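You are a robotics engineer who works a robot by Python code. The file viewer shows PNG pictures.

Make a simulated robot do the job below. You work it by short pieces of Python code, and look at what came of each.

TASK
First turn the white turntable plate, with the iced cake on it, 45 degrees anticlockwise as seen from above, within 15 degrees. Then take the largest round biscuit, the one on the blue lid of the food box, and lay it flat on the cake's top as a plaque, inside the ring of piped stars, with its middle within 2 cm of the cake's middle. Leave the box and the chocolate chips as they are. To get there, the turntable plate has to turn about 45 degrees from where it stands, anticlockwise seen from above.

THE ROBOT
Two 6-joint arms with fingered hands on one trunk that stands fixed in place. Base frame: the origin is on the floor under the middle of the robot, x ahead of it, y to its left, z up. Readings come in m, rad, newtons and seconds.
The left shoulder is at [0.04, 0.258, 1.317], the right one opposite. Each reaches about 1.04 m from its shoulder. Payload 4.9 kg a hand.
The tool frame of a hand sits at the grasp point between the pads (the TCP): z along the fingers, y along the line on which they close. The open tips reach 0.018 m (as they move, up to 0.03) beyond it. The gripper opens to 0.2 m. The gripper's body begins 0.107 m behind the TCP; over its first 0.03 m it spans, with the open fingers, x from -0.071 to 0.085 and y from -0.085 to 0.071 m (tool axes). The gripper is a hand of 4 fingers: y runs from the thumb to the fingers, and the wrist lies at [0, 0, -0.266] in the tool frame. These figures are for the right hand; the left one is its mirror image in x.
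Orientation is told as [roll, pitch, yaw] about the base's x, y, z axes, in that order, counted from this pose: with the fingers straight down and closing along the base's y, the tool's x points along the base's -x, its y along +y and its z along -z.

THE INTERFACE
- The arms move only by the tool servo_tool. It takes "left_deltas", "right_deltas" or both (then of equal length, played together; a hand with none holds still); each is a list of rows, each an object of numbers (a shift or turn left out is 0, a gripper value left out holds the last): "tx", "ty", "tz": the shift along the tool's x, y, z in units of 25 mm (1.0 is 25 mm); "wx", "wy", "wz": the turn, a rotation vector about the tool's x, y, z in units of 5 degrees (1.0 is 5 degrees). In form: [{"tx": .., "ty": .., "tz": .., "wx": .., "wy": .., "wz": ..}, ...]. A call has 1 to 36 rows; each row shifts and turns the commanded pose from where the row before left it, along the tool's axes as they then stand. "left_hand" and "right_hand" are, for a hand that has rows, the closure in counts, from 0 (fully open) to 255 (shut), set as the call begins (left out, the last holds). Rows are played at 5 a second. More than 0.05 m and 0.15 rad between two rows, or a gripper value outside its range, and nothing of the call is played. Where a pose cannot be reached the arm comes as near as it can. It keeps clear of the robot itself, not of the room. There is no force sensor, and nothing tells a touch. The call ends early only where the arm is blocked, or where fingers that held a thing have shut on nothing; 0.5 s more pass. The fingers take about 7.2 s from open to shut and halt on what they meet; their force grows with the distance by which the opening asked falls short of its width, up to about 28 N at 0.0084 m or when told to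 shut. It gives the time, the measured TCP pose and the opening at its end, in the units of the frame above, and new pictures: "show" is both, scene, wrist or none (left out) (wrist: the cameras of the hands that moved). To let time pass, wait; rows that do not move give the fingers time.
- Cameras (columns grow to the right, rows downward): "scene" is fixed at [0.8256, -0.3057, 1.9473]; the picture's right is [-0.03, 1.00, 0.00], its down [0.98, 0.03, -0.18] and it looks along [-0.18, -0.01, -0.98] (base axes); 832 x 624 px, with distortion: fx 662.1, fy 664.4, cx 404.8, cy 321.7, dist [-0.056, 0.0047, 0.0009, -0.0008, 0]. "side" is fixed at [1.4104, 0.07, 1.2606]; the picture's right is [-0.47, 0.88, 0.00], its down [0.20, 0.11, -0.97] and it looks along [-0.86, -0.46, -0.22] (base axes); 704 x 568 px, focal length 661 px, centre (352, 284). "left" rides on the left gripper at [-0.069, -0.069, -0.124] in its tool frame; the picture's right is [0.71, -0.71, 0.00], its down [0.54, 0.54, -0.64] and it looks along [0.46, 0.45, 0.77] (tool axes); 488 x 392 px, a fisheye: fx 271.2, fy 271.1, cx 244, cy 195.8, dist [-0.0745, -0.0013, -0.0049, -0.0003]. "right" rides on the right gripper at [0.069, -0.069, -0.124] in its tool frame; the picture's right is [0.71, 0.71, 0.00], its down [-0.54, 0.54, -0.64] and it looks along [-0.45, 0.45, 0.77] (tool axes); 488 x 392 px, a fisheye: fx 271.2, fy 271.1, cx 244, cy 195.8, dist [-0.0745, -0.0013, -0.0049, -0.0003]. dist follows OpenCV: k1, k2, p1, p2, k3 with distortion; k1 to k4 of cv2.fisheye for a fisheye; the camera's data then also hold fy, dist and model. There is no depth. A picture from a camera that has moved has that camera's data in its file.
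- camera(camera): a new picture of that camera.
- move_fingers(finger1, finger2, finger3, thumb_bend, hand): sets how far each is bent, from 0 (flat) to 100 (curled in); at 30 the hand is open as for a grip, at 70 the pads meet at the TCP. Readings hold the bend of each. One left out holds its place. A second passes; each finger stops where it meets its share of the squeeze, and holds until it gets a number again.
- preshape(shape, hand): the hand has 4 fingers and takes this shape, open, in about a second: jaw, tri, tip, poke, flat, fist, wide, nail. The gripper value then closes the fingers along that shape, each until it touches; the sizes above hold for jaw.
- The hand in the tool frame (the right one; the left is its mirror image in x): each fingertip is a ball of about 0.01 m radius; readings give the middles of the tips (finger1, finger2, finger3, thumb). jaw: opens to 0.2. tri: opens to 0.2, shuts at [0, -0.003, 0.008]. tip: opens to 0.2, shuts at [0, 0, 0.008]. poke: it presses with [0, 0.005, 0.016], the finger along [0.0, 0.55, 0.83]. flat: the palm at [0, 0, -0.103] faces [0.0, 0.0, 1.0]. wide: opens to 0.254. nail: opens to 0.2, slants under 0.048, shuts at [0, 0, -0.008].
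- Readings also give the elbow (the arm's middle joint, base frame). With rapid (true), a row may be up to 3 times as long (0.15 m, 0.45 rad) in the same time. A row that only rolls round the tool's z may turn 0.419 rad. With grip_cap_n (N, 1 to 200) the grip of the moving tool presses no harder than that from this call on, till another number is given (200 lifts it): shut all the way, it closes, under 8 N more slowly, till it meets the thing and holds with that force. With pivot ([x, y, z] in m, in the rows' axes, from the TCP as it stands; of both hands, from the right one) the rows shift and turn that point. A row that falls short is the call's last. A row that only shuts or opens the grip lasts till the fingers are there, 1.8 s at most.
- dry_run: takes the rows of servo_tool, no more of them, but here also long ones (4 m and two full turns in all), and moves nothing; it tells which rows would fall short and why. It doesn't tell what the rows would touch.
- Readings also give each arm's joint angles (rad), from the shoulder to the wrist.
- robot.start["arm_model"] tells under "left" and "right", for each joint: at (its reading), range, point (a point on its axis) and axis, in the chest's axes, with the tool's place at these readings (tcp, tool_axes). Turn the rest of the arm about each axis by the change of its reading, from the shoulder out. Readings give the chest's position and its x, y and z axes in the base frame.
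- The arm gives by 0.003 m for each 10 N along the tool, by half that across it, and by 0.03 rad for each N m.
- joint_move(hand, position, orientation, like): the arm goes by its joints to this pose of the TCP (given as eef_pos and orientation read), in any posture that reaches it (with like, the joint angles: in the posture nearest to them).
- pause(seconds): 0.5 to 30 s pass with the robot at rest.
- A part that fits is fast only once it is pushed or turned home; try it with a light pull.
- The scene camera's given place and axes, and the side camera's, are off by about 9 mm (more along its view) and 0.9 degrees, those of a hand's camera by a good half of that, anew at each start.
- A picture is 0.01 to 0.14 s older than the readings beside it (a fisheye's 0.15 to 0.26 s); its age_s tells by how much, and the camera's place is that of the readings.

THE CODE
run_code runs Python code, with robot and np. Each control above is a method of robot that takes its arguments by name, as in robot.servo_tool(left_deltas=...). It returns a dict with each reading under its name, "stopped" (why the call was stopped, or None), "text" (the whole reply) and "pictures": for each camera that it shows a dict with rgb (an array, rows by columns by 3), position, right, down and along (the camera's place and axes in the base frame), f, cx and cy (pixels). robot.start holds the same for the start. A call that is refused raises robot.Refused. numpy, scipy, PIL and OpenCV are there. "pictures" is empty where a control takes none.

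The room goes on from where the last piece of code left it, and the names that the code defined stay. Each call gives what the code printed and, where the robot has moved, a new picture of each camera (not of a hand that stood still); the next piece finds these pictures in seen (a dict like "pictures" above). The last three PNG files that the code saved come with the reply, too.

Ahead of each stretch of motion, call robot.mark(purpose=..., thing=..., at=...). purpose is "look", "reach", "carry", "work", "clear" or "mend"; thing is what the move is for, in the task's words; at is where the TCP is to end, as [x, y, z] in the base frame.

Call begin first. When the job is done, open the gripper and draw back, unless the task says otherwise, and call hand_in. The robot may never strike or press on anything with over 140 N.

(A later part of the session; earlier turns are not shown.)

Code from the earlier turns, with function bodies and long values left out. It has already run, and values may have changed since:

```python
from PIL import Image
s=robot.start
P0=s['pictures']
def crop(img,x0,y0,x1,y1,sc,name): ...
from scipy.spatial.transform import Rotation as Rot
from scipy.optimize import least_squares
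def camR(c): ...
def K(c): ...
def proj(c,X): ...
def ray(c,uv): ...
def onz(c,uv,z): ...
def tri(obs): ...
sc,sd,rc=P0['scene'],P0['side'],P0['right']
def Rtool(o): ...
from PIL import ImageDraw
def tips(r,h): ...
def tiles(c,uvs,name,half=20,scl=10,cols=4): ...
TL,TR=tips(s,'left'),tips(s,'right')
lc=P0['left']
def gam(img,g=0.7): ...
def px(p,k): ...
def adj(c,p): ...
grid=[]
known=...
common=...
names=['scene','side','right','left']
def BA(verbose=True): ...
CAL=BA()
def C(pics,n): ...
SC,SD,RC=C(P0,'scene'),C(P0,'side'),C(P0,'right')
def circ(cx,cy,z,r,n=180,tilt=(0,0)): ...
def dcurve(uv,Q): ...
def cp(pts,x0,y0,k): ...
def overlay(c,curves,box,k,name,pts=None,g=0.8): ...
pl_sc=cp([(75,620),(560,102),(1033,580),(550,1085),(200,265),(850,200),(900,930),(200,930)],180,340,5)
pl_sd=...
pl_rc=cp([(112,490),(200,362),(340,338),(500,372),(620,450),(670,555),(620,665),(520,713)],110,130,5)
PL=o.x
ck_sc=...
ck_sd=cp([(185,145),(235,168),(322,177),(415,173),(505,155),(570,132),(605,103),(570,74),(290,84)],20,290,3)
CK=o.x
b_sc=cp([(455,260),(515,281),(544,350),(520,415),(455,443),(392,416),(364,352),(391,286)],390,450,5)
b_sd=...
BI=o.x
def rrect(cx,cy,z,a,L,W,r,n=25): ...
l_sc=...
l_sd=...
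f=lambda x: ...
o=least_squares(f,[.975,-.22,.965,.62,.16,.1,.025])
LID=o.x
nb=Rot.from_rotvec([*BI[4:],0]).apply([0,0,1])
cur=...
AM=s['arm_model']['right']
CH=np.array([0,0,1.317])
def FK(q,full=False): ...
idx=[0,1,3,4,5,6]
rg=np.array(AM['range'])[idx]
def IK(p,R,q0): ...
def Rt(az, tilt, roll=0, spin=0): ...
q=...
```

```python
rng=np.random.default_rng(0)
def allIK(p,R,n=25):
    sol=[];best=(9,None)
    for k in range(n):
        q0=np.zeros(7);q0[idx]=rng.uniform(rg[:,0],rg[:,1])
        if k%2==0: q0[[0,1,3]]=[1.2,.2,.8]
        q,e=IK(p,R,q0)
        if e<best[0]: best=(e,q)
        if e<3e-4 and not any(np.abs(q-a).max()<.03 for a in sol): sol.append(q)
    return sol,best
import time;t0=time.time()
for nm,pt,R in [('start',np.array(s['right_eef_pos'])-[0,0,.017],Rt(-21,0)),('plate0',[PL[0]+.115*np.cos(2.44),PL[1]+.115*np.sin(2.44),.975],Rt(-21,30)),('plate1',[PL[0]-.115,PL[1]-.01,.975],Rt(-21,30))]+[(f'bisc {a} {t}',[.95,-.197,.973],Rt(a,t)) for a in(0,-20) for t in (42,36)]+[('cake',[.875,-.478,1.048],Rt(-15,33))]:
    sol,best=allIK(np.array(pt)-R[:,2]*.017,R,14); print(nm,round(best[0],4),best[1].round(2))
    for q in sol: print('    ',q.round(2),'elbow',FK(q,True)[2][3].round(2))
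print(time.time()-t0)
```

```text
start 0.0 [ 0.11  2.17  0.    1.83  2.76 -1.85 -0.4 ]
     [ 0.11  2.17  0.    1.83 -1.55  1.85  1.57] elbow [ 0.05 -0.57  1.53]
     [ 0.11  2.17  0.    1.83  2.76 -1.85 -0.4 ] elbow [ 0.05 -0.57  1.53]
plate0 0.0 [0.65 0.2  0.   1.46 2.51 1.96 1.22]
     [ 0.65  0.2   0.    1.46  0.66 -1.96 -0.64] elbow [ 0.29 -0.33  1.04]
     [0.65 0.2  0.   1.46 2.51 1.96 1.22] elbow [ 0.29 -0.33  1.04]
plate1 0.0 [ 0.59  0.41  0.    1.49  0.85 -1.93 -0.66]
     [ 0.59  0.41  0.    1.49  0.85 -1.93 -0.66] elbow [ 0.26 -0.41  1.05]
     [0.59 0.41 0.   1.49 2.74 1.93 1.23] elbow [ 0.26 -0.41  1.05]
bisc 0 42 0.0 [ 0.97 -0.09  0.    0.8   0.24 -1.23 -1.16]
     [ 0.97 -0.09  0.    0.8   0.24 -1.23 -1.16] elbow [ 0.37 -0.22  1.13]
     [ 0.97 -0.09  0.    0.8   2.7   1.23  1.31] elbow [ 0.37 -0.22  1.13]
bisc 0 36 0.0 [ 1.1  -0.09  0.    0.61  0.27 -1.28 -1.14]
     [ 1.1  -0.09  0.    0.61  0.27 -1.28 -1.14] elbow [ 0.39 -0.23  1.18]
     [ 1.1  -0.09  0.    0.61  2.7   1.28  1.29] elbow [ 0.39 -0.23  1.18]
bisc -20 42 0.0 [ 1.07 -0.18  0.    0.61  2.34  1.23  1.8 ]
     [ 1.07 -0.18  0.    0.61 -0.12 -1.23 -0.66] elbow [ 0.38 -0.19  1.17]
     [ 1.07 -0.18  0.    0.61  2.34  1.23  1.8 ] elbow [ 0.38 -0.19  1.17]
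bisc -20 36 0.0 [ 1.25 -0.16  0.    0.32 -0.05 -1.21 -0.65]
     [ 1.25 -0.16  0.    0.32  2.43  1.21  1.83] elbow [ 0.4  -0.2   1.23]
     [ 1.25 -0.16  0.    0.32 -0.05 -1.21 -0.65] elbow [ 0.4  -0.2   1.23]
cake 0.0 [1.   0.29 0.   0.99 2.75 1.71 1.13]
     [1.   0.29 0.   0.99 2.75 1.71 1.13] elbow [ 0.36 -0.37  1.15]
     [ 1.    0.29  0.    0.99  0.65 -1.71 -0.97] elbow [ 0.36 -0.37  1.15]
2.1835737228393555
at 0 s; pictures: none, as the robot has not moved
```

```python
def rows_between(p0,R0,p1,R1,n,ease=False):
    rv=Rot.from_matrix(R0.T@R1).as_rotvec(); ts=np.linspace(0,1,n+1)
    if ease: ts=ts*ts*(3-2*ts)
    return rows_of([(p0+(p1-p0)*t,R0@Rot.from_rotvec(rv*t).as_matrix()) for t in ts])
def rows_of(poses):
    out=[]
    for (pa,Ra),(pb,Rb) in zip(poses[:-1],poses[1:]):
        t=Ra.T@(pb-pa)/.025; w=np.degrees(Rot.from_matrix(Ra.T@Rb).as_rotvec())/5
        out.append(dict(zip(['tx','ty','tz','wx','wy','wz'],map(float,np.r_[t,w]))))
    return out
p0=np.array(s['right_eef_pos']);R0=Rtool(s['right_orientation'])
R1=Rt(-21,30); p1=np.array([PL[0]+.115*np.cos(2.44)-.03,PL[1]+.115*np.sin(2.44)+.01,1.08])
d=robot.dry_run(right_deltas=rows_between(p0,R0,p1,R1,12)); print(d['text'])
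for spin in (0,90,-90,180):
  sol,_=allIK(p1,Rt(-21,30,0,spin),20)
  for q in sol:
    print('spin',spin,q.round(2))
    if spin!=0: continue
    for t in np.linspace(0,1,9):
        qq=np.array(AM['at'])*(1-t)+q*t; p,R,pts=FK(qq,True); print('    ',p.round(2),R[:,2].round(2),'wrist',pts[5].round(2),'elbow',pts[3].round(2))
# wall cabinet: lower front edge & handle ends if they were at these heights
for z in (1.4,1.5): print(z,onz(SC,[(0,363),(165,623),(86,410),(145,501)],z).round(2))
```

```text
right hand would fall short: row 6, 7, 8, 9, 10, 11, 12 (row 6: joint 2 at its end (1 is at the shoulder); short by 0.012 m and 0.017 rad; another posture of the arm reaches the last pose)
right fingertips at the last pose, as now bent (base frame): [[0.663, -0.355, 1.018], [0.79, -0.287, 1.072], [0.839, -0.423, 1.127], [0.711, -0.492, 1.072]]
spin 0 [0.73 0.21 0.   1.59 2.33 2.28 1.02]
     [ 0.45 -0.51  1.26] [ 0.  0. -1.] wrist [ 0.45 -0.51  1.53] elbow [ 0.05 -0.57  1.53]
     [ 0.42 -0.37  1.3 ] [-0.07  0.67 -0.74] wrist [ 0.44 -0.55  1.5 ] elbow [ 0.05 -0.61  1.45]
     [ 0.39 -0.32  1.43] [-0.21  0.97 -0.1 ] wrist [ 0.45 -0.58  1.46] elbow [ 0.06 -0.63  1.36]
     [ 0.35 -0.4   1.56] [-0.41  0.73  0.54] wrist [ 0.46 -0.59  1.41] elbow [ 0.09 -0.63  1.28]
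     [ 0.34 -0.56  1.59] [-0.55  0.08  0.83] wrist [ 0.49 -0.58  1.37] elbow [ 0.13 -0.6   1.2 ]
     [ 0.39 -0.72  1.5 ] [-0.49 -0.62  0.62] wrist [ 0.52 -0.55  1.33] elbow [ 0.17 -0.56  1.14]
     [ 0.51 -0.76  1.32] [-0.19 -0.98  0.04] wrist [ 0.56 -0.5   1.31] elbow [ 0.22 -0.5   1.09]
     [ 0.65 -0.64  1.15] [ 0.21 -0.8  -0.56] wrist [ 0.59 -0.43  1.3 ] elbow [ 0.27 -0.42  1.07]
     [ 0.75 -0.39  1.08] [ 0.47 -0.18 -0.87] wrist [ 0.62 -0.34  1.31] elbow [ 0.31 -0.33  1.07]
spin 0 [ 0.73  0.21  0.    1.59  0.85 -2.28 -0.46]
     [ 0.45 -0.51  1.26] [ 0.  0. -1.] wrist [ 0.45 -0.51  1.53] elbow [ 0.05 -0.57  1.53]
     [ 0.56 -0.45  1.28] [ 0.44  0.38 -0.81] wrist [ 0.44 -0.55  1.5 ] elbow [ 0.05 -0.61  1.45]
     [ 0.65 -0.43  1.38] [ 0.76  0.57 -0.31] wrist [ 0.45 -0.58  1.46] elbow [ 0.06 -0.63  1.36]
     [ 0.7  -0.49  1.47] [0.89 0.39 0.22] wrist [ 0.46 -0.59  1.41] elbow [ 0.09 -0.63  1.28]
     [ 0.72 -0.6   1.49] [ 0.89 -0.06  0.45] wrist [ 0.49 -0.58  1.37] elbow [ 0.13 -0.6   1.2 ]
     [ 0.75 -0.68  1.4 ] [ 0.84 -0.47  0.26] wrist [ 0.52 -0.55  1.33] elbow [ 0.17 -0.56  1.14]
     [ 0.77 -0.66  1.26] [ 0.78 -0.6  -0.19] wrist [ 0.56 -0.5   1.31] elbow [ 0.22 -0.5   1.09]
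     [ 0.77 -0.54  1.13] [ 0.66 -0.43 -0.62] wrist [ 0.59 -0.43  1.3 ] elbow [ 0.27 -0.42  1.07]
     [ 0.75 -0.39  1.08] [ 0.47 -0.18 -0.87] wrist [ 0.62 -0.34  1.31] elbow [ 0.31 -0.33  1.07]
spin 90 [ 0.73  0.21  0.    1.59  0.85 -2.28  1.11]
spin 90 [0.73 0.21 0.   1.59 2.33 2.28 2.59]
spin -90 [ 0.73  0.21  0.    1.59  0.85 -2.28 -2.03]
spin -90 [ 0.73  0.21  0.    1.59  2.33  2.28 -0.55]
spin 180 [ 0.73  0.21  0.    1.59  0.85 -2.28  2.68]
spin 180 [ 0.73  0.21  0.    1.59  2.33  2.28 -2.12]
1.4 [[ 0.78 -0.65  1.4 ]
 [ 0.98 -0.49  1.4 ]
 [ 0.81 -0.57  1.4 ]
 [ 0.89 -0.51  1.4 ]]
1.5 [[ 0.79 -0.58  1.5 ]
 [ 0.95 -0.46  1.5 ]
 [ 0.82 -0.52  1.5 ]
 [ 0.88 -0.47  1.5 ]]
at 0 s; pictures: scene, side
```

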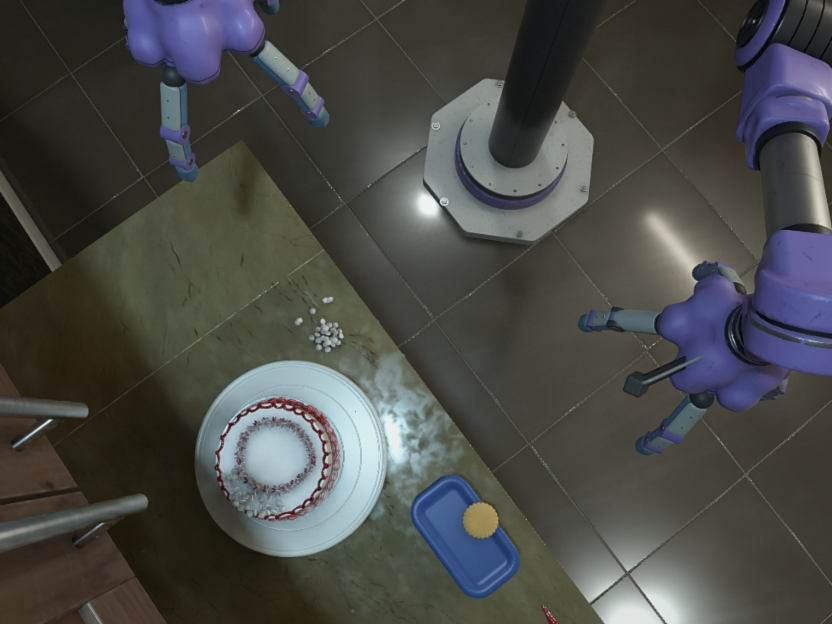

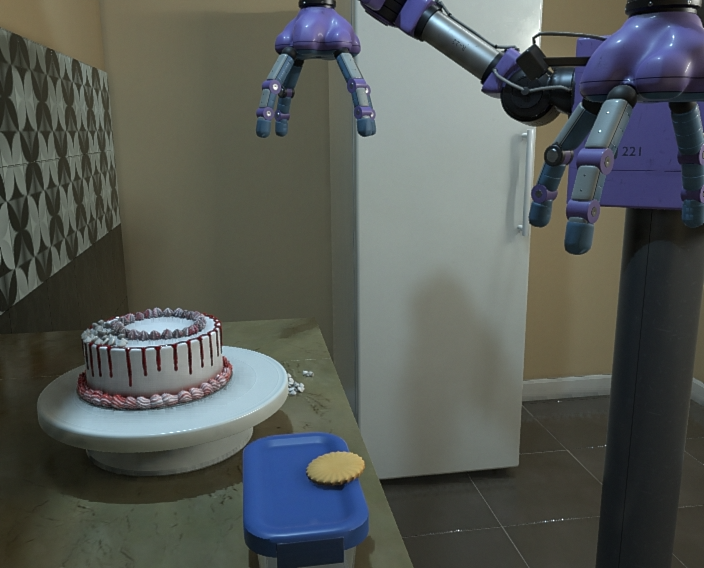

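```python
from scipy.optimize import minimize
Q0=np.array(AM['at'])
A0=np.radians(140);RP=.117
Rp=Rt(-18,30)
tipP=np.array([0,.0,.008])
pre=np.array([PL[0]+RP*np.cos(A0),PL[1]+RP*np.sin(A0),.971+.01+.06])-Rp@tipP
Q2,e=IK(pre,Rp,[.73,.21,0,1.59,.85,-2.28,-.46]);print(pre,Q2.round(2),e)
def jpath(qs,n=12):
    out=[qs[0]]
    for a,b in zip(qs[:-1],qs[1:]): out+=[a+(b-a)*t for t in np.linspace(0,1,n+1)[1:]]
    return out
def cost(x):
    q=np.zeros(7);q[idx]=x
    F=[FK(a) for a in jpath([Q0,q,Q2],8)]
    L=sum(np.linalg.norm(a[0]-b[0])+.12*np.linalg.norm(Rot.from_matrix(a[1].T@b[1]).as_rotvec()) for a,b in zip(F[:-1],F[1:]))
    pen=0
    for p,R in F[:-2]:
        pen+=max(0,1.08-p[2])
    return L+3*pen+2*max(0,.35-abs(q[5]))+2*max(0,.2-abs(q[1]-np.pi/2))
res=[]
for x0 in ([-.25,1.8,1.8,-.5,-.4,.5],[-.25,1.3,1.8,-.5,-.4,.5],[-.25,1.8,1.8,-.5,.4,.5],[-.3,2.1,1.8,0,-.9,.5]):
    o=minimize(cost,x0,method='Powell',options=dict(maxfev=900,xtol=.01)); res.append(o); print(o.fun,o.x.round(2))
o=min(res,key=lambda o:o.fun);Q1=np.zeros(7);Q1[idx]=o.x
for q in jpath([Q0,Q1,Q2],6):
    p,R,pts=FK(q,True); print(p.round(2),R[:,2].round(2),R[:,1].round(2),'wrist',pts[5].round(2),'elbow',pts[3].round(2))
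```

```text
[ 0.77079419 -0.39496262  1.0479282 ] [ 0.73  0.22  0.    1.48  0.78 -2.11 -0.62] 2.3454027635928607e-12
1.3396951267263737 [ 0.12  0.54  2.16  0.37 -0.73 -0.5 ]
1.3444986364162268 [ 0.11  0.53  2.06  0.09 -0.39 -0.41]
1.3393208479858572 [ 0.35  0.59  1.5  -0.78  0.35  0.15]
1.3395572273557783 [ 0.12  0.6   2.15  0.42 -0.7  -0.48]
[ 0.45 -0.51  1.26] [ 0.  0. -1.] [0.36 0.93 0.  ] wrist [ 0.45 -0.51  1.53] elbow [ 0.05 -0.57  1.53]
[ 0.51 -0.48  1.24] [ 0.24  0.31 -0.92] [0.02 0.95 0.33] wrist [ 0.45 -0.56  1.48] elbow [ 0.05 -0.61  1.44]
[ 0.58 -0.45  1.24] [ 0.46  0.56 -0.69] [-0.3   0.83  0.47] wrist [ 0.46 -0.6   1.42] elbow [ 0.07 -0.63  1.35]
[ 0.65 -0.44  1.25] [ 0.63  0.68 -0.36] [-0.52  0.72  0.45] wrist [ 0.48 -0.62  1.35] elbow [ 0.09 -0.62  1.25]
[ 0.7  -0.43  1.26] [ 0.76  0.65 -0.02] [-0.6   0.71  0.37] wrist [ 0.5  -0.61  1.27] elbow [ 0.12 -0.59  1.17]
[ 0.76 -0.44  1.25] [0.84 0.49 0.24] [-0.54  0.77  0.34] wrist [ 0.53 -0.57  1.19] elbow [ 0.15 -0.54  1.09]
[ 0.8  -0.43  1.22] [0.9  0.25 0.36] [-0.39  0.83  0.4 ] wrist [ 0.57 -0.5   1.13] elbow [ 0.18 -0.46  1.04]
[ 0.83 -0.5   1.23] [ 0.94 -0.08  0.32] [-0.1   0.87  0.49] wrist [ 0.58 -0.48  1.15] elbow [ 0.2  -0.45  1.03]
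[ 0.85 -0.54  1.2 ] [ 0.94 -0.32  0.12] [0.2  0.8  0.56] wrist [ 0.6  -0.45  1.17] elbow [ 0.22 -0.43  1.04]
[ 0.85 -0.54  1.15] [ 0.89 -0.43 -0.17] [0.45 0.73 0.52] wrist [ 0.61 -0.43  1.19] elbow [ 0.24 -0.4   1.04]
[ 0.84 -0.51  1.09] [ 0.79 -0.39 -0.47] [0.58 0.73 0.37] wrist [ 0.63 -0.4   1.22] elbow [ 0.27 -0.38  1.05]
[ 0.81 -0.45  1.06] [ 0.65 -0.27 -0.71] [0.54 0.82 0.18] wrist [ 0.64 -0.38  1.25] elbow [ 0.29 -0.36  1.05]
[ 0.77 -0.39  1.05] [ 0.48 -0.15 -0.87] [ 0.31  0.95 -0.  ] wrist [ 0.64 -0.35  1.28] elbow [ 0.31 -0.34  1.07]
at 0 s; pictures: none, as the robot has not moved
```

```python
_pts=np.array(AM['point'],float);_ax=np.array(AM['axis'],float)
def _rot(a,t):
    a=a/np.linalg.norm(a);Kx=np.array([[0,-a[2],a[1]],[a[2],0,-a[0]],[-a[1],a[0],0]])
    return np.eye(3)+np.sin(t)[:,None,None]*Kx+(1-np.cos(t))[:,None,None]*(Kx@Kx)
def FKv(Q):
    Q=np.array(Q);p=np.tile(np.array(AM['tcp'],float),(len(Q),1));R=np.tile(np.array(AM['tool_axes'],float).T,(len(Q),1,1))
    for i in idx[::-1]:
        M=_rot(_ax[i],Q[:,i]-AM['at'][i]);p=np.einsum('nij,nj->ni',M,p-_pts[i])+_pts[i];R=M@R
    return p+CH,R
NV=np.array([-.607,.794,0]);UV=np.array([.794,.607,0])
HS=np.array([[0,0,.018],[.103,0,-.03],[-.103,0,-.03],[0,.103,-.03],[0,-.07,-.03],[.09,-.09,-.12],[0,0,-.2]])
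def clear(p,R):
    X=p[:,None]+np.einsum('nij,kj->nki',R,HS)
    cyl=lambda c,r,z: np.hypot(np.maximum(np.hypot(X[...,0]-c[0],X[...,1]-c[1])-r,0),np.maximum(X[...,2]-z,0))
    cab=np.hypot(np.maximum((X-[.79,-.58,0])@NV-.04,0),np.maximum(1.38-X[...,2],0))
    lh=np.hypot(X[...,0]-.738,X[...,1]-.014)-.13
    return cyl(CK,.08,1.05).min(1),cyl(PL,.14,.972).min(1),(X[...,2]-.9).min(1),cab.min(1),lh.min(1)
con=np.array([PL[0]+RP*np.cos(A0),PL[1]+RP*np.sin(A0),.971+.01])-Rp@tipP
for back in (.13,.18):
    pre=con-Rp[:,2]*back
    Q2,e=IK(pre,Rp,[.73,.21,0,1.59,.85,-2.28,-.46]);print(pre,Q2.round(2),e)
    def cost(x,pr=False):
        q=np.zeros(7);q[idx]=x
        p,R=FKv(jpath([Q0,q,Q2],12))
        L=np.linalg.norm(np.diff(p,axis=0),axis=1).sum(); W=np.arccos(np.clip((np.einsum('nij,nij->n',R[:-1],R[1:])-1)/2,-1,1)).sum()
        cl=[c.min() for c in clear(p,R)]
        dev=max(dcurve(p[:13],p[[0,12]]).max(),dcurve(p[12:],p[[12,24]]).max())
        if pr: print('L',round(L,2),'W',round(W,2),np.round(cl,3),'dev',round(dev,3))
        return L+.1*W+8*np.maximum(np.array([.09,.09,.12,.12,.1])-cl,0).sum()+2*max(0,.3-abs(q[5]))+2*max(0,.2-abs(q[1]-np.pi/2))+5*max(0,dev-.15)
    from scipy.optimize import differential_evolution
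    o=differential_evolution(cost,[(-.8,1),(0,2.4),(.8,2.4),(-2,1.5),(-2.3,1.9),(-1.5,2)],seed=1,maxiter=80,popsize=12,tol=1e-3)
    Q1=np.zeros(7);Q1[idx]=o.x;print(Q1.round(2),cost(o.x,True))
    for q in jpath([Q0,Q1,Q2],6):
        p,R,pts=FK(q,True); print(p.round(2),R[:,2].round(2),R[:,1].round(2),'wrist',pts[5].round(2),'elbow',pts[3].round(2))
```

```text
[ 0.70897552 -0.37487651  1.10051151] [ 0.68  0.23  0.    1.74  1.03 -2.47 -0.35] 1.63732218051171e-10
L 0.69 W 4.1 [0.09  0.09  0.12  0.164 0.137] dev 0.139
[-0.06  0.64  0.    2.22  0.44 -0.66 -0.44] 1.1033926750653054
[ 0.45 -0.51  1.26] [ 0.  0. -1.] [0.36 0.93 0.  ] wrist [ 0.45 -0.51  1.53] elbow [ 0.05 -0.57  1.53]
[ 0.5  -0.4   1.21] [ 0.2   0.45 -0.87] [-0.19  0.89  0.42] wrist [ 0.45 -0.52  1.44] elbow [ 0.06 -0.61  1.44]
[ 0.55 -0.3   1.23] [ 0.39  0.78 -0.49] [-0.58  0.62  0.52] wrist [ 0.45 -0.51  1.36] elbow [ 0.07 -0.63  1.35]
[ 0.6  -0.27  1.28] [ 0.59  0.81 -0.05] [-0.72  0.55  0.43] wrist [ 0.45 -0.48  1.29] elbow [ 0.07 -0.63  1.26]
[ 0.64 -0.29  1.29] [0.78 0.58 0.22] [-0.61  0.67  0.41] wrist [ 0.43 -0.44  1.23] elbow [ 0.07 -0.6   1.16]
[ 0.67 -0.32  1.24] [0.94 0.29 0.19] [-0.35  0.8   0.49] wrist [ 0.42 -0.4   1.19] elbow [ 0.07 -0.55  1.08]
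[ 0.66 -0.31  1.15] [ 0.98  0.17 -0.07] [-0.11  0.85  0.52] wrist [ 0.4  -0.35  1.17] elbow [ 0.05 -0.48  1.02]
[ 0.69 -0.35  1.12] [ 0.97  0.05 -0.24] [0.08 0.86 0.5 ] wrist [ 0.44 -0.36  1.18] elbow [ 0.09 -0.46  1.01]
[ 0.71 -0.37  1.1 ] [ 0.91 -0.04 -0.41] [0.24 0.86 0.45] wrist [ 0.47 -0.36  1.21] elbow [ 0.13 -0.44  1.  ]
[ 0.72 -0.38  1.08] [ 0.82 -0.08 -0.57] [0.34 0.87 0.37] wrist [ 0.5  -0.36  1.23] elbow [ 0.17 -0.42  1.  ]
[ 0.72 -0.38  1.07] [ 0.7 -0.1 -0.7] [0.39 0.88 0.26] wrist [ 0.53 -0.36  1.26] elbow [ 0.22 -0.39  1.01]
[ 0.71 -0.38  1.08] [ 0.58 -0.12 -0.8 ] [0.38 0.92 0.14] wrist [ 0.56 -0.35  1.29] elbow [ 0.26 -0.37  1.03]
[ 0.71 -0.37  1.1 ] [ 0.48 -0.15 -0.87] [ 0.31  0.95 -0.  ] wrist [ 0.58 -0.33  1.33] elbow [ 0.29 -0.34  1.05]
[ 0.68519911 -0.36715109  1.14381278] [ 0.72  0.22  0.    1.82  1.28 -2.76 -0.11] 4.2649316883051406e-10
L 0.71 W 3.93 [0.107 0.103 0.128 0.164 0.151] dev 0.141
[-0.14  1.    0.    2.18  0.7  -0.38 -0.42] 1.1004580279583371
[ 0.45 -0.51  1.26] [ 0.  0. -1.] [0.36 0.93 0.  ] wrist [ 0.45 -0.51  1.53] elbow [ 0.05 -0.57  1.53]
[ 0.49 -0.4   1.22] [ 0.14  0.45 -0.88] [-0.15  0.89  0.43] wrist [ 0.45 -0.51  1.45] elbow [ 0.06 -0.6   1.46]
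[ 0.53 -0.3   1.23] [ 0.3   0.78 -0.56] [-0.51  0.62  0.59] wrist [ 0.45 -0.51  1.38] elbow [ 0.07 -0.62  1.39]
[ 0.58 -0.26  1.27] [ 0.49  0.86 -0.16] [-0.68  0.49  0.54] wrist [ 0.45 -0.49  1.31] elbow [ 0.07 -0.63  1.32]
[ 0.62 -0.28  1.28] [0.7  0.71 0.1 ] [-0.64  0.57  0.52] wrist [ 0.44 -0.47  1.25] elbow [ 0.07 -0.63  1.25]
[ 0.65 -0.31  1.23] [0.87 0.48 0.1 ] [-0.44  0.69  0.57] wrist [ 0.42 -0.44  1.21] elbow [ 0.06 -0.61  1.18]
[ 0.65 -0.31  1.14] [ 0.92  0.37 -0.12] [-0.23  0.76  0.6 ] wrist [ 0.4  -0.4   1.17] elbow [ 0.04 -0.57  1.11]
[ 0.68 -0.35  1.12] [ 0.94  0.2  -0.29] [0.   0.81 0.58] wrist [ 0.43 -0.41  1.19] elbow [ 0.07 -0.54  1.08]
[ 0.69 -0.38  1.09] [ 0.88  0.08 -0.46] [0.2  0.82 0.53] wrist [ 0.46 -0.4   1.22] elbow [ 0.11 -0.51  1.05]
[ 0.7  -0.39  1.08] [ 0.78  0.02 -0.62] [0.34 0.83 0.45] wrist [ 0.49 -0.39  1.25] elbow [ 0.16 -0.47  1.03]
[ 0.69 -0.39  1.08] [ 0.66 -0.02 -0.75] [0.4  0.85 0.33] wrist [ 0.51 -0.38  1.28] elbow [ 0.21 -0.43  1.03]
[ 0.69 -0.38  1.1 ] [ 0.55 -0.07 -0.83] [0.39 0.9  0.18] wrist [ 0.54 -0.36  1.32] elbow [ 0.26 -0.39  1.04]
[ 0.69 -0.37  1.14] [ 0.48 -0.15 -0.87] [ 0.31  0.95 -0.  ] wrist [ 0.56 -0.33  1.37] elbow [ 0.31 -0.34  1.07]
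at 0 s; pictures: none, as the robot has not moved
```

```python
def ori(R): return [float(a) for a in Rot.from_matrix(R@np.diag([-1.,1,-1])).as_euler('xyz')]
def rep(r,h='right'):
    print('stopped',r['stopped'],'t',r['clock']); 
    for k in ('eef_pos','orientation','gripper_width','shape','bend','fingertips','joint angles'): print(' ',k,r[h+'_'+k])
    print('  tips base',tips(r,h).round(4).tolist())
Q1=np.array([-0.06,0.64,0,2.22,0.44,-0.66,-0.44])
robot.mark(purpose='reach',thing='white turntable plate',at=[float(a) for a in con])
r=robot.preshape(shape='poke',hand='right');rep(r)
pk=robot.camera(camera='side')['pictures']['side']; crop(gam(pk['rgb']),230,0,410,160,6,'a.png')
p1,R1=FK(Q1)
r=robot.joint_move(hand='right',position=[float(a) for a in p1],orientation=ori(R1),like=[float(a) for a in Q1]);rep(r);print(r['text'][:300])
```

```text
stopped None t 1.6
  eef_pos [0.4452, -0.5072, 1.2642]
  orientation [0.001, 0.002, -0.369]
  gripper_width 0.0
  shape poke
  bend [75.0, 75.0, 75.0, 87.0]
  fingertips [[0.0309, 0.0001, -0.0355], [-0.0005, 0.0312, -0.0345], [-0.0333, 0.0, -0.0358], [-0.0003, 0.004, 0.0066]]
  joint angles [0.103, 2.166, 0.0, 1.834, -1.553, 1.847, 1.573]
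  tips base [[0.4165, -0.496, 1.2998], [0.457, -0.4783, 1.2987], [0.4763, -0.5193, 1.2999], [0.4469, -0.5036, 1.2576]]
stopped None t 8.8
  eef_pos [0.6609, -0.3069, 1.1506]
  orientation [1.443, -1.015, -1.286]
  gripper_width 0.0
  shape poke
  bend [75.0, 75.0, 75.0, 79.0]
  fingertips [[0.0347, 0.0005, -0.0377], [0.0, 0.0343, -0.0391], [-0.0334, 0.0007, -0.0389], [0.0001, -0.0001, 0.0076]]
  joint angles [-0.723, 2.496, 0.0, 2.22, 2.175, 1.375, -1.751]
  tips base [[0.6187, -0.2955, 1.1239], [0.6186, -0.2848, 1.1712], [0.6276, -0.33, 1.182], [0.6684, -0.3056, 1.15]]
clock: 8.8
left_eef_pos: [0.7381, 0.0145, 1.1716]
left_orientation: [-0.001, -0.001, -0.368]
left_gripper_width: 0.2
left_shape: jaw
left_bend: [30.0, 30.0, 30.0, 30.0]
left_fingertips: [[-0.1105, 0.0005, 0.0085], [-0.0003, 0.1092, 0.008], [0.1105, -0.0002, 0.0075], [-0.0003, -0.11, 0.0073]]
left_jo
at 9 s; pictures: scene, right, side, a.png
```

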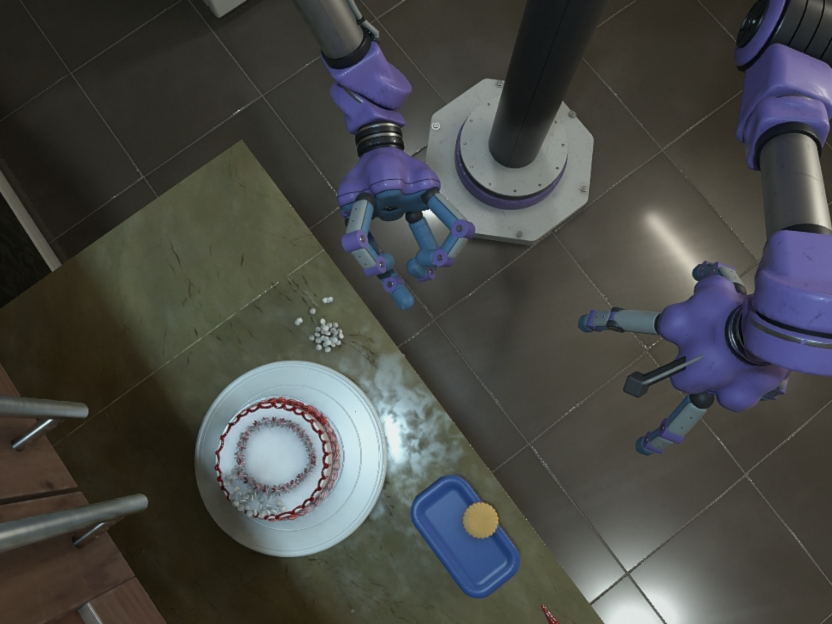

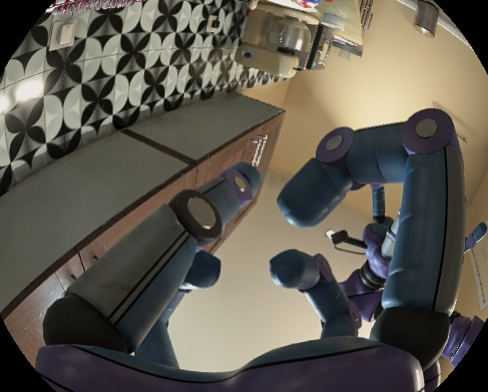

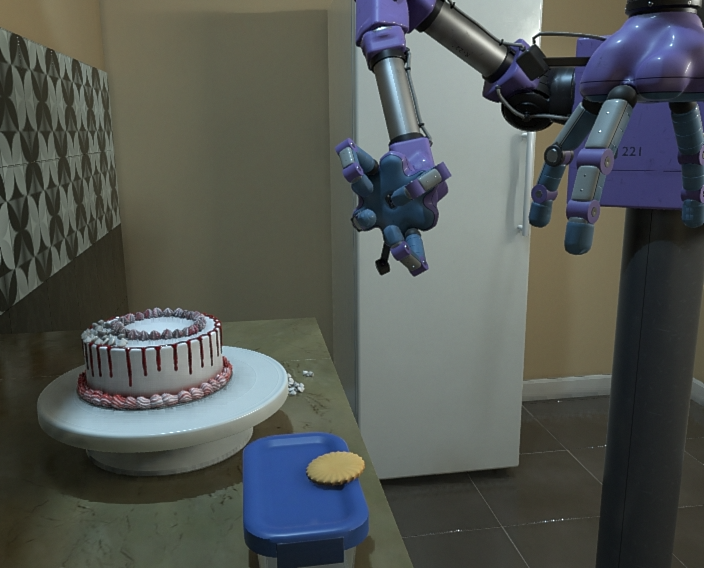

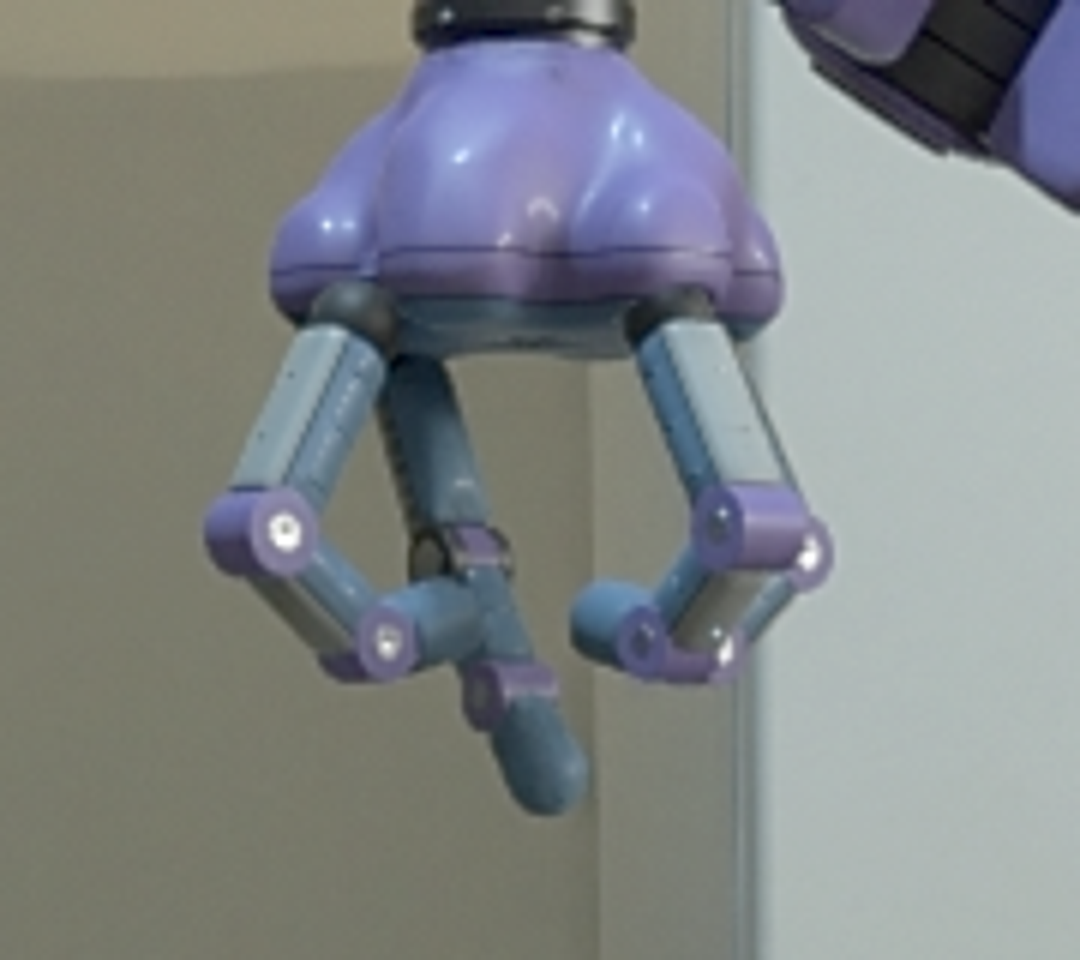

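```python
print(r['text'][300:])
Qc=np.array(r['right_joint angles']);print(FK(Qc)[0])
def show_path(qs,n=8):
    P=jpath(qs,n); p,R=FKv(P); cl=np.array(clear(p,R)).T; dv=dcurve(p,p[[0,-1]])
    for q,c,d_ in zip(P,cl,dv):
        a,B,pts=FK(q,True); print(a.round(2),B[:,2].round(2),B[:,1].round(2),'wr',pts[5].round(2),'el',pts[3].round(2),c.round(2),round(d_,2))
pre=con-Rp[:,2]*.13
sol,_=allIK(pre,Rp,30)
for q in sol:
    print(q.round(2)); show_path([Qc,q])
print('via solutions')
for q in allIK(p1,R1,40)[0]:
    p,R=FKv(jpath([Q0,q],20)); print(q.round(2),dcurve(p,p[[0,-1]]).max().round(3),p[:,2].min().round(3))
```

```text
int angles: [1.37, -0.353, 0.0, 0.679, 1.216, -2.861, 2.806]
left_elbow: [0.3873, 0.1302, 1.2808]
right_eef_pos: [0.6609, -0.3069, 1.1506]
right_orientation: [1.443, -1.015, -1.286]
right_gripper_width: 0.0
right_shape: poke
right_bend: [75.0, 75.0, 75.0, 79.0]
right_fingertips: [[0.0347, 0.0005, -0.0377], [0.0, 0.0343, -0.0391], [-0.0334, 0.0007, -0.0389], [0.0001, -0.0001, 0.0076]]
right_joint angles: [-0.723, 2.496, 0.0, 2.22, 2.175, 1.375, -1.751]
right_elbow: [0.261, -0.4824, 1.5192]
chest position: [-0.0006, 0.0009, 1.3165]
chest axes: [[1.0, 0.0001, -0.0001], [-0.0001, 1.0, -0.0001], [0.0001, 0.0001, 1.0]]
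[ 0.66192702 -0.30713274  1.14987595]
[ 0.68  0.23  0.    1.74  1.03 -2.47 -0.35]
[ 0.66 -0.31  1.15] [ 0.98  0.18 -0.07] [-0.11  0.84  0.52] wr [ 0.4  -0.35  1.17] el [ 0.26 -0.48  1.52] [0.19 0.18 0.13 0.26 0.14] 0.0
[ 0.67 -0.31  1.19] [ 0.94  0.34 -0.09] [-0.24  0.81  0.54] wr [ 0.42 -0.4   1.21] el [ 0.18 -0.56  1.49] [0.18 0.2  0.17 0.23 0.15] 0.04
[ 0.67 -0.33  1.2 ] [ 0.89  0.44 -0.16] [-0.31  0.8   0.52] wr [ 0.43 -0.45  1.24] el [ 0.12 -0.61  1.43] [0.18 0.21 0.19 0.2  0.17] 0.05
[ 0.66 -0.36  1.18] [ 0.85  0.45 -0.26] [-0.3   0.83  0.47] wr [ 0.44 -0.48  1.25] el [ 0.08 -0.63  1.34] [0.17 0.2  0.2  0.19 0.2 ] 0.06
[ 0.67 -0.39  1.15] [ 0.83  0.4  -0.4 ] [-0.22  0.88  0.43] wr [ 0.45 -0.5   1.26] el [ 0.07 -0.62  1.24] [0.15 0.17 0.18 0.19 0.22] 0.06
[ 0.68 -0.42  1.11] [ 0.79  0.29 -0.54] [-0.09  0.92  0.37] wr [ 0.47 -0.49  1.26] el [ 0.1  -0.59  1.15] [0.12 0.14 0.15 0.2  0.23] 0.05
[ 0.7  -0.42  1.08] [ 0.72  0.16 -0.68] [0.07 0.95 0.3 ] wr [ 0.51 -0.47  1.26] el [ 0.16 -0.52  1.08] [0.09 0.1  0.13 0.23 0.22] 0.05
[ 0.71 -0.41  1.07] [ 0.6   0.01 -0.8 ] [0.21 0.96 0.18] wr [ 0.55 -0.41  1.28] el [ 0.23 -0.44  1.05] [0.09 0.09 0.14 0.24 0.19] 0.04
[ 0.71 -0.37  1.1 ] [ 0.48 -0.15 -0.87] [ 0.31  0.95 -0.  ] wr [ 0.58 -0.33  1.33] el [ 0.29 -0.34  1.05] [0.11 0.12 0.17 0.23 0.16] 0.0
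[0.68 0.23 0.   1.74 2.25 2.47 0.87]
[ 0.66 -0.31  1.15] [ 0.98  0.18 -0.07] [-0.11  0.84  0.52] wr [ 0.4  -0.35  1.17] el [ 0.26 -0.48  1.52] [0.19 0.18 0.13 0.26 0.14] 0.0
[ 0.68 -0.44  1.27] [ 0.96 -0.14  0.22] [-0.15  0.42  0.89] wr [ 0.42 -0.4   1.21] el [ 0.18 -0.56  1.49] [0.2  0.21 0.23 0.13 0.23] 0.17
[ 0.64 -0.57  1.34] [ 0.8  -0.47  0.37] [-0.46 -0.1   0.88] wr [ 0.43 -0.45  1.24] el [ 0.12 -0.61  1.43] [0.26 0.29 0.34 0.05 0.33] 0.31
[ 0.59 -0.68  1.34] [ 0.57 -0.75  0.32] [-0.8  -0.42  0.43] wr [ 0.44 -0.48  1.25] el [ 0.08 -0.63  1.34] [0.32 0.36 0.34 0.03 0.41] 0.41
[ 0.55 -0.74  1.28] [ 0.37 -0.92  0.1 ] [-0.89 -0.39 -0.24] wr [ 0.45 -0.5   1.26] el [ 0.07 -0.62  1.24] [0.33 0.32 0.28 0.02 0.5 ] 0.44
[ 0.54 -0.74  1.2 ] [ 0.27 -0.94 -0.21] [-0.66 -0.02 -0.75] wr [ 0.47 -0.49  1.26] el [ 0.1  -0.59  1.15] [0.26 0.25 0.23 0.07 0.49] 0.42
[ 0.58 -0.68  1.12] [ 0.28 -0.8  -0.53] [-0.26  0.47 -0.84] wr [ 0.51 -0.47  1.26] el [ 0.16 -0.52  1.08] [0.17 0.19 0.15 0.14 0.44] 0.33
[ 0.65 -0.55  1.08] [ 0.38 -0.52 -0.77] [ 0.11  0.85 -0.52] wr [ 0.55 -0.41  1.28] el [ 0.23 -0.44  1.05] [0.11 0.11 0.15 0.24 0.34] 0.19
[ 0.71 -0.37  1.1 ] [ 0.48 -0.15 -0.87] [ 0.31  0.95 -0.  ] wr [ 0.58 -0.33  1.33] el [ 0.29 -0.34  1.05] [0.11 0.12 0.17 0.23 0.16] 0.0
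via solutions
[-0.06  0.64  0.    2.22  0.44 -0.66 -0.44] 0.139 1.15
at 9 s; pictures: none, as the robot has not moved
```

```python
RP=.119
Rp=Rt(-18,48); tipP=np.array([0,.002,.007])
con=np.array([PL[0]+RP*np.cos(A0),PL[1]+RP*np.sin(A0),.971+.01])-Rp@tipP
pre=con-Rp[:,2]*.06+[0,0,.06]
print(con,pre)
sol,_=allIK(pre,Rp,60)
for q in sol:
    print(q.round(2)); show_path([Qc,q])
print(IK(pre,Rp,Qc))
```

```text
[ 0.76750089 -0.39520771  0.98568391] [ 0.72509452 -0.38142905  1.08583175]
[ 0.47  0.23  0.    1.89  0.59 -1.89 -0.67]
[ 0.66 -0.31  1.15] [ 0.98  0.18 -0.07] [-0.11  0.84  0.52] wr [ 0.4  -0.35  1.17] el [ 0.26 -0.48  1.52] [0.19 0.18 0.13 0.26 0.14] 0.0
[ 0.66 -0.3   1.18] [ 0.93  0.36 -0.06] [-0.28  0.81  0.52] wr [ 0.41 -0.4   1.2 ] el [ 0.19 -0.56  1.49] [0.19 0.2  0.17 0.24 0.15] 0.03
[ 0.65 -0.31  1.2 ] [ 0.88  0.47 -0.08] [-0.39  0.8   0.46] wr [ 0.42 -0.43  1.22] el [ 0.12 -0.61  1.42] [0.2  0.21 0.18 0.24 0.17] 0.05
[ 0.65 -0.33  1.18] [ 0.85  0.5  -0.15] [-0.42  0.83  0.37] wr [ 0.42 -0.46  1.22] el [ 0.08 -0.63  1.33] [0.19 0.2  0.19 0.23 0.18] 0.04
[ 0.66 -0.35  1.16] [ 0.87  0.44 -0.24] [-0.38  0.89  0.27] wr [ 0.43 -0.47  1.22] el [ 0.06 -0.62  1.24] [0.17 0.18 0.17 0.23 0.19] 0.04
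[ 0.68 -0.38  1.13] [ 0.89  0.31 -0.34] [-0.26  0.95  0.19] wr [ 0.45 -0.46  1.22] el [ 0.08 -0.59  1.14] [0.14 0.14 0.14 0.22 0.19] 0.04
[ 0.71 -0.4   1.1 ] [ 0.89  0.13 -0.45] [-0.08  0.99  0.13] wr [ 0.47 -0.43  1.22] el [ 0.12 -0.52  1.06] [0.09 0.11 0.12 0.22 0.19] 0.03
[ 0.73 -0.4   1.08] [ 0.83 -0.06 -0.56] [0.12 0.99 0.07] wr [ 0.51 -0.39  1.23] el [ 0.17 -0.44  1.02] [0.07 0.1  0.11 0.23 0.18] 0.02
[ 0.73 -0.38  1.09] [ 0.71 -0.23 -0.67] [ 0.31  0.95 -0.  ] wr [ 0.54 -0.32  1.26] el [ 0.23 -0.34  1.01] [0.09 0.1  0.13 0.23 0.16] 0.0
[0.47 0.23 0.   1.89 2.52 1.89 1.26]
[ 0.66 -0.31  1.15] [ 0.98  0.18 -0.07] [-0.11  0.84  0.52] wr [ 0.4  -0.35  1.17] el [ 0.26 -0.48  1.52] [0.19 0.18 0.13 0.26 0.14] 0.0
[ 0.68 -0.42  1.23] [ 0.99 -0.1   0.14] [-0.09  0.39  0.92] wr [ 0.41 -0.4   1.2 ] el [ 0.19 -0.56  1.49] [0.18 0.21 0.2  0.16 0.22] 0.14
[ 0.66 -0.54  1.28] [ 0.89 -0.39  0.23] [-0.33 -0.2   0.92] wr [ 0.42 -0.43  1.22] el [ 0.12 -0.61  1.42] [0.21 0.25 0.3  0.11 0.3 ] 0.25
[ 0.62 -0.62  1.28] [ 0.75 -0.62  0.2 ] [-0.63 -0.61  0.48] wr [ 0.42 -0.46  1.22] el [ 0.08 -0.63  1.33] [0.24 0.28 0.28 0.07 0.35] 0.33
[ 0.6  -0.68  1.24] [ 0.63 -0.78  0.06] [-0.75 -0.62 -0.21] wr [ 0.43 -0.47  1.22] el [ 0.06 -0.62  1.24] [0.25 0.24 0.23 0.06 0.44] 0.35
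[ 0.6  -0.68  1.17] [ 0.56 -0.81 -0.16] [-0.58 -0.24 -0.77] wr [ 0.45 -0.46  1.22] el [ 0.08 -0.59  1.14] [0.18 0.18 0.2  0.12 0.46] 0.33
[ 0.62 -0.63  1.11] [ 0.56 -0.73 -0.4 ] [-0.23  0.33 -0.92] wr [ 0.47 -0.43  1.22] el [ 0.12 -0.52  1.06] [0.13 0.16 0.13 0.17 0.42] 0.27
[ 0.67 -0.53  1.07] [ 0.62 -0.52 -0.58] [ 0.12  0.8  -0.59] wr [ 0.51 -0.39  1.23] el [ 0.17 -0.44  1.02] [0.11 0.09 0.13 0.24 0.32] 0.15
[ 0.73 -0.38  1.09] [ 0.71 -0.23 -0.67] [ 0.31  0.95 -0.  ] wr [ 0.54 -0.32  1.26] el [ 0.23 -0.34  1.01] [0.09 0.1  0.13 0.23 0.16] 0.0
(array([-0.67894754,  2.56563   ,  0.        ,  1.941308  ,  2.86234   ,
        0.50836363, -1.94261648]), np.float64(0.06217540846791364))
at 9 s; pictures: none, as the robot has not moved
```

```python
pre=con-Rp[:,2]*.08+[0,0,.065]
Q2,e=IK(pre,Rp,[0.47,0.23,0,1.89,0.59,-1.89,-0.67]);print(pre,Q2.round(2),e)
S1=dict(seen); r1=r
r=robot.joint_move(hand='right',position=[float(a) for a in pre],orientation=ori(Rp),like=[float(a) for a in Q2]);rep(r)
cmd=[pre.copy(),Rp.copy()]
```

```text
[ 0.71095907 -0.37683616  1.10421436] [ 0.47  0.23  0.    1.95  0.63 -1.98 -0.63] 2.4090682418928694e-14
Traceback (most recent call last):
  File "code15", line 5, in <module>
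    r=robot.joint_move(hand='right',position=[float(a) for a in pre],orientation=ori(Rp),like=[float(a) for a in Q2]);rep(r)
Refused: it found no way there; nothing moved
at 9 s; pictures: scene, side
```

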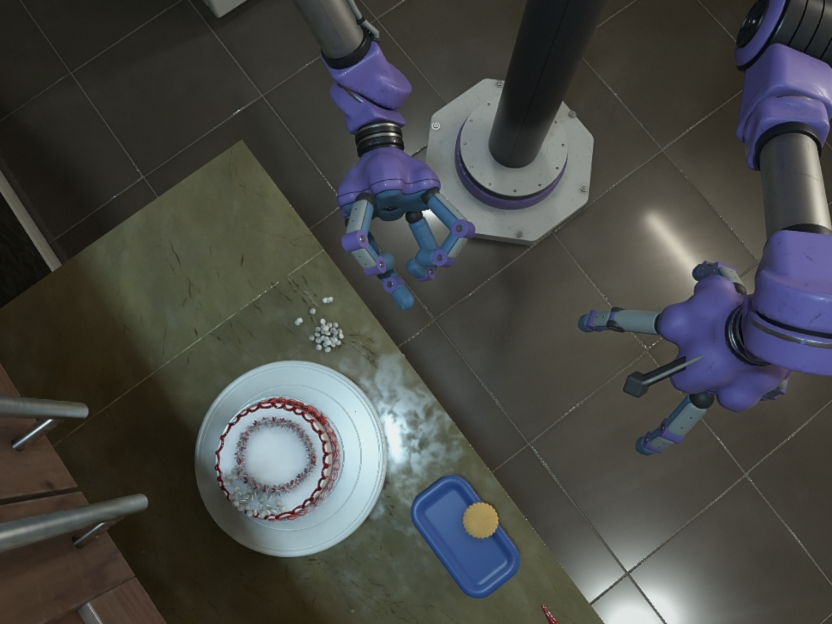

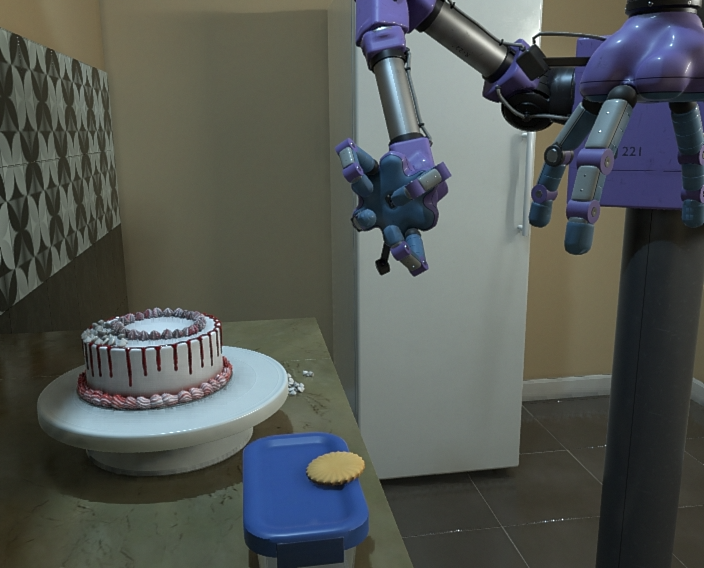

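```python
def orth(R):
    U,_,Vt=np.linalg.svd(R);return U@Vt
pc=np.array(r['right_eef_pos']);Rc=Rtool(r['right_orientation'])
print('first move, if linear:');show_path([Q0,Qc])
d=robot.dry_run(right_deltas=rows_between(pc,Rc,pre,Rp,12)); print(d['text']); print(d.keys())
for n in (20,28,36):
    P=jpath([Qc,Q2],n);poses=[(pc,Rc)]+[(FK(q)[0],orth(FK(q)[1])) for q in P[1:]]
    d=robot.dry_run(right_deltas=rows_of(poses)); print(n,d['text'])
print(onz(SD,[(378,478),(520,465)],0))
```

```text
first move, if linear:
[ 0.45 -0.51  1.26] [ 0.  0. -1.] [0.36 0.93 0.  ] wr [ 0.45 -0.51  1.53] el [ 0.05 -0.57  1.53] [0.35 0.37 0.35 0.16 0.37] 0.0
[ 0.41 -0.38  1.24] [-0.18  0.38 -0.91] [-0.02  0.92  0.39] wr [ 0.46 -0.49  1.48] el [ 0.07 -0.56  1.54] [0.35 0.35 0.33 0.26 0.32] 0.11
[ 0.39 -0.28  1.27] [-0.29  0.7  -0.65] [-0.24  0.61  0.76] wr [ 0.47 -0.46  1.44] el [ 0.1  -0.55  1.55] [0.42 0.42 0.33 0.29 0.23] 0.21
[ 0.4  -0.2   1.31] [-0.27  0.91 -0.3 ] [-0.38  0.19  0.91] wr [ 0.48 -0.44  1.39] el [ 0.12 -0.54  1.55] [0.46 0.44 0.34 0.32 0.18] 0.28
[ 0.45 -0.16  1.35] [-0.1   0.99  0.04] [-0.52 -0.09  0.85] wr [ 0.47 -0.42  1.34] el [ 0.15 -0.53  1.55] [0.44 0.42 0.33 0.33 0.15] 0.31
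[ 0.52 -0.15  1.37] [0.21 0.94 0.28] [-0.67 -0.08  0.74] wr [ 0.46 -0.4   1.3 ] el [ 0.18 -0.52  1.55] [0.41 0.39 0.31 0.34 0.13] 0.29
[ 0.6  -0.18  1.34] [0.56 0.76 0.34] [-0.69  0.19  0.7 ] wr [ 0.45 -0.39  1.25] el [ 0.21 -0.51  1.54] [0.35 0.33 0.28 0.3  0.1 ] 0.23
[ 0.65 -0.24  1.26] [0.85 0.49 0.21] [-0.49  0.56  0.67] wr [ 0.43 -0.37  1.21] el [ 0.23 -0.49  1.53] [0.26 0.25 0.21 0.25 0.11] 0.13
[ 0.66 -0.31  1.15] [ 0.98  0.18 -0.07] [-0.11  0.84  0.52] wr [ 0.4  -0.35  1.17] el [ 0.26 -0.48  1.52] [0.19 0.18 0.13 0.26 0.14] 0.0
right hand would fall short: row 5, 6, 7, 8, 9, 10, 11, 12 (row 5: joint 2 at its end (1 is at the shoulder); short by 0.008 m and 0.07 rad; another posture of the arm reaches the last pose)
right fingertips at the last pose, as now bent (base frame): [[0.664, -0.361, 1.103], [0.695, -0.336, 1.129], [0.706, -0.375, 1.154], [0.718, -0.379, 1.098]]
dict_keys(['stopped', 'text', 'right hand would fall short', 'right fingertips at the last pose, as now bent (base frame)', 'pictures'])
20 right hand would fall short: row 18, 19, 20 (row 18: joint 2, 4 at its end (1 is at the shoulder); short by 0.002 m and 0.087 rad; another posture of the arm reaches the last pose)
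right fingertips at the last pose, as now bent (base frame): [[0.664, -0.361, 1.103], [0.695, -0.336, 1.129], [0.706, -0.375, 1.154], [0.718, -0.379, 1.098]]
28 right hand would fall short: row 24, 25, 26, 27, 28 (row 24: joint 2, 4 at its end (1 is at the shoulder); short by 0.002 m and 0.052 rad; another posture of the arm reaches the last pose)
right fingertips at the last pose, as now bent (base frame): [[0.664, -0.361, 1.103], [0.695, -0.336, 1.129], [0.706, -0.375, 1.154], [0.718, -0.379, 1.098]]
36 right hand would fall short: row 31, 32, 33, 34, 35, 36 (row 31: joint 2, 4 at its end (1 is at the shoulder); short by 0.002 m and 0.07 rad; another posture of the arm reaches the last pose)
right fingertips at the last pose, as now bent (base frame): [[0.664, -0.361, 1.103], [0.695, -0.336, 1.129], [0.706, -0.375, 1.154], [0.718, -0.379, 1.098]]
[[-0.59135408 -0.9069212   0.        ]
 [-0.92627093 -0.46592559  0.        ]]
at 9 s; pictures: scene, side
```

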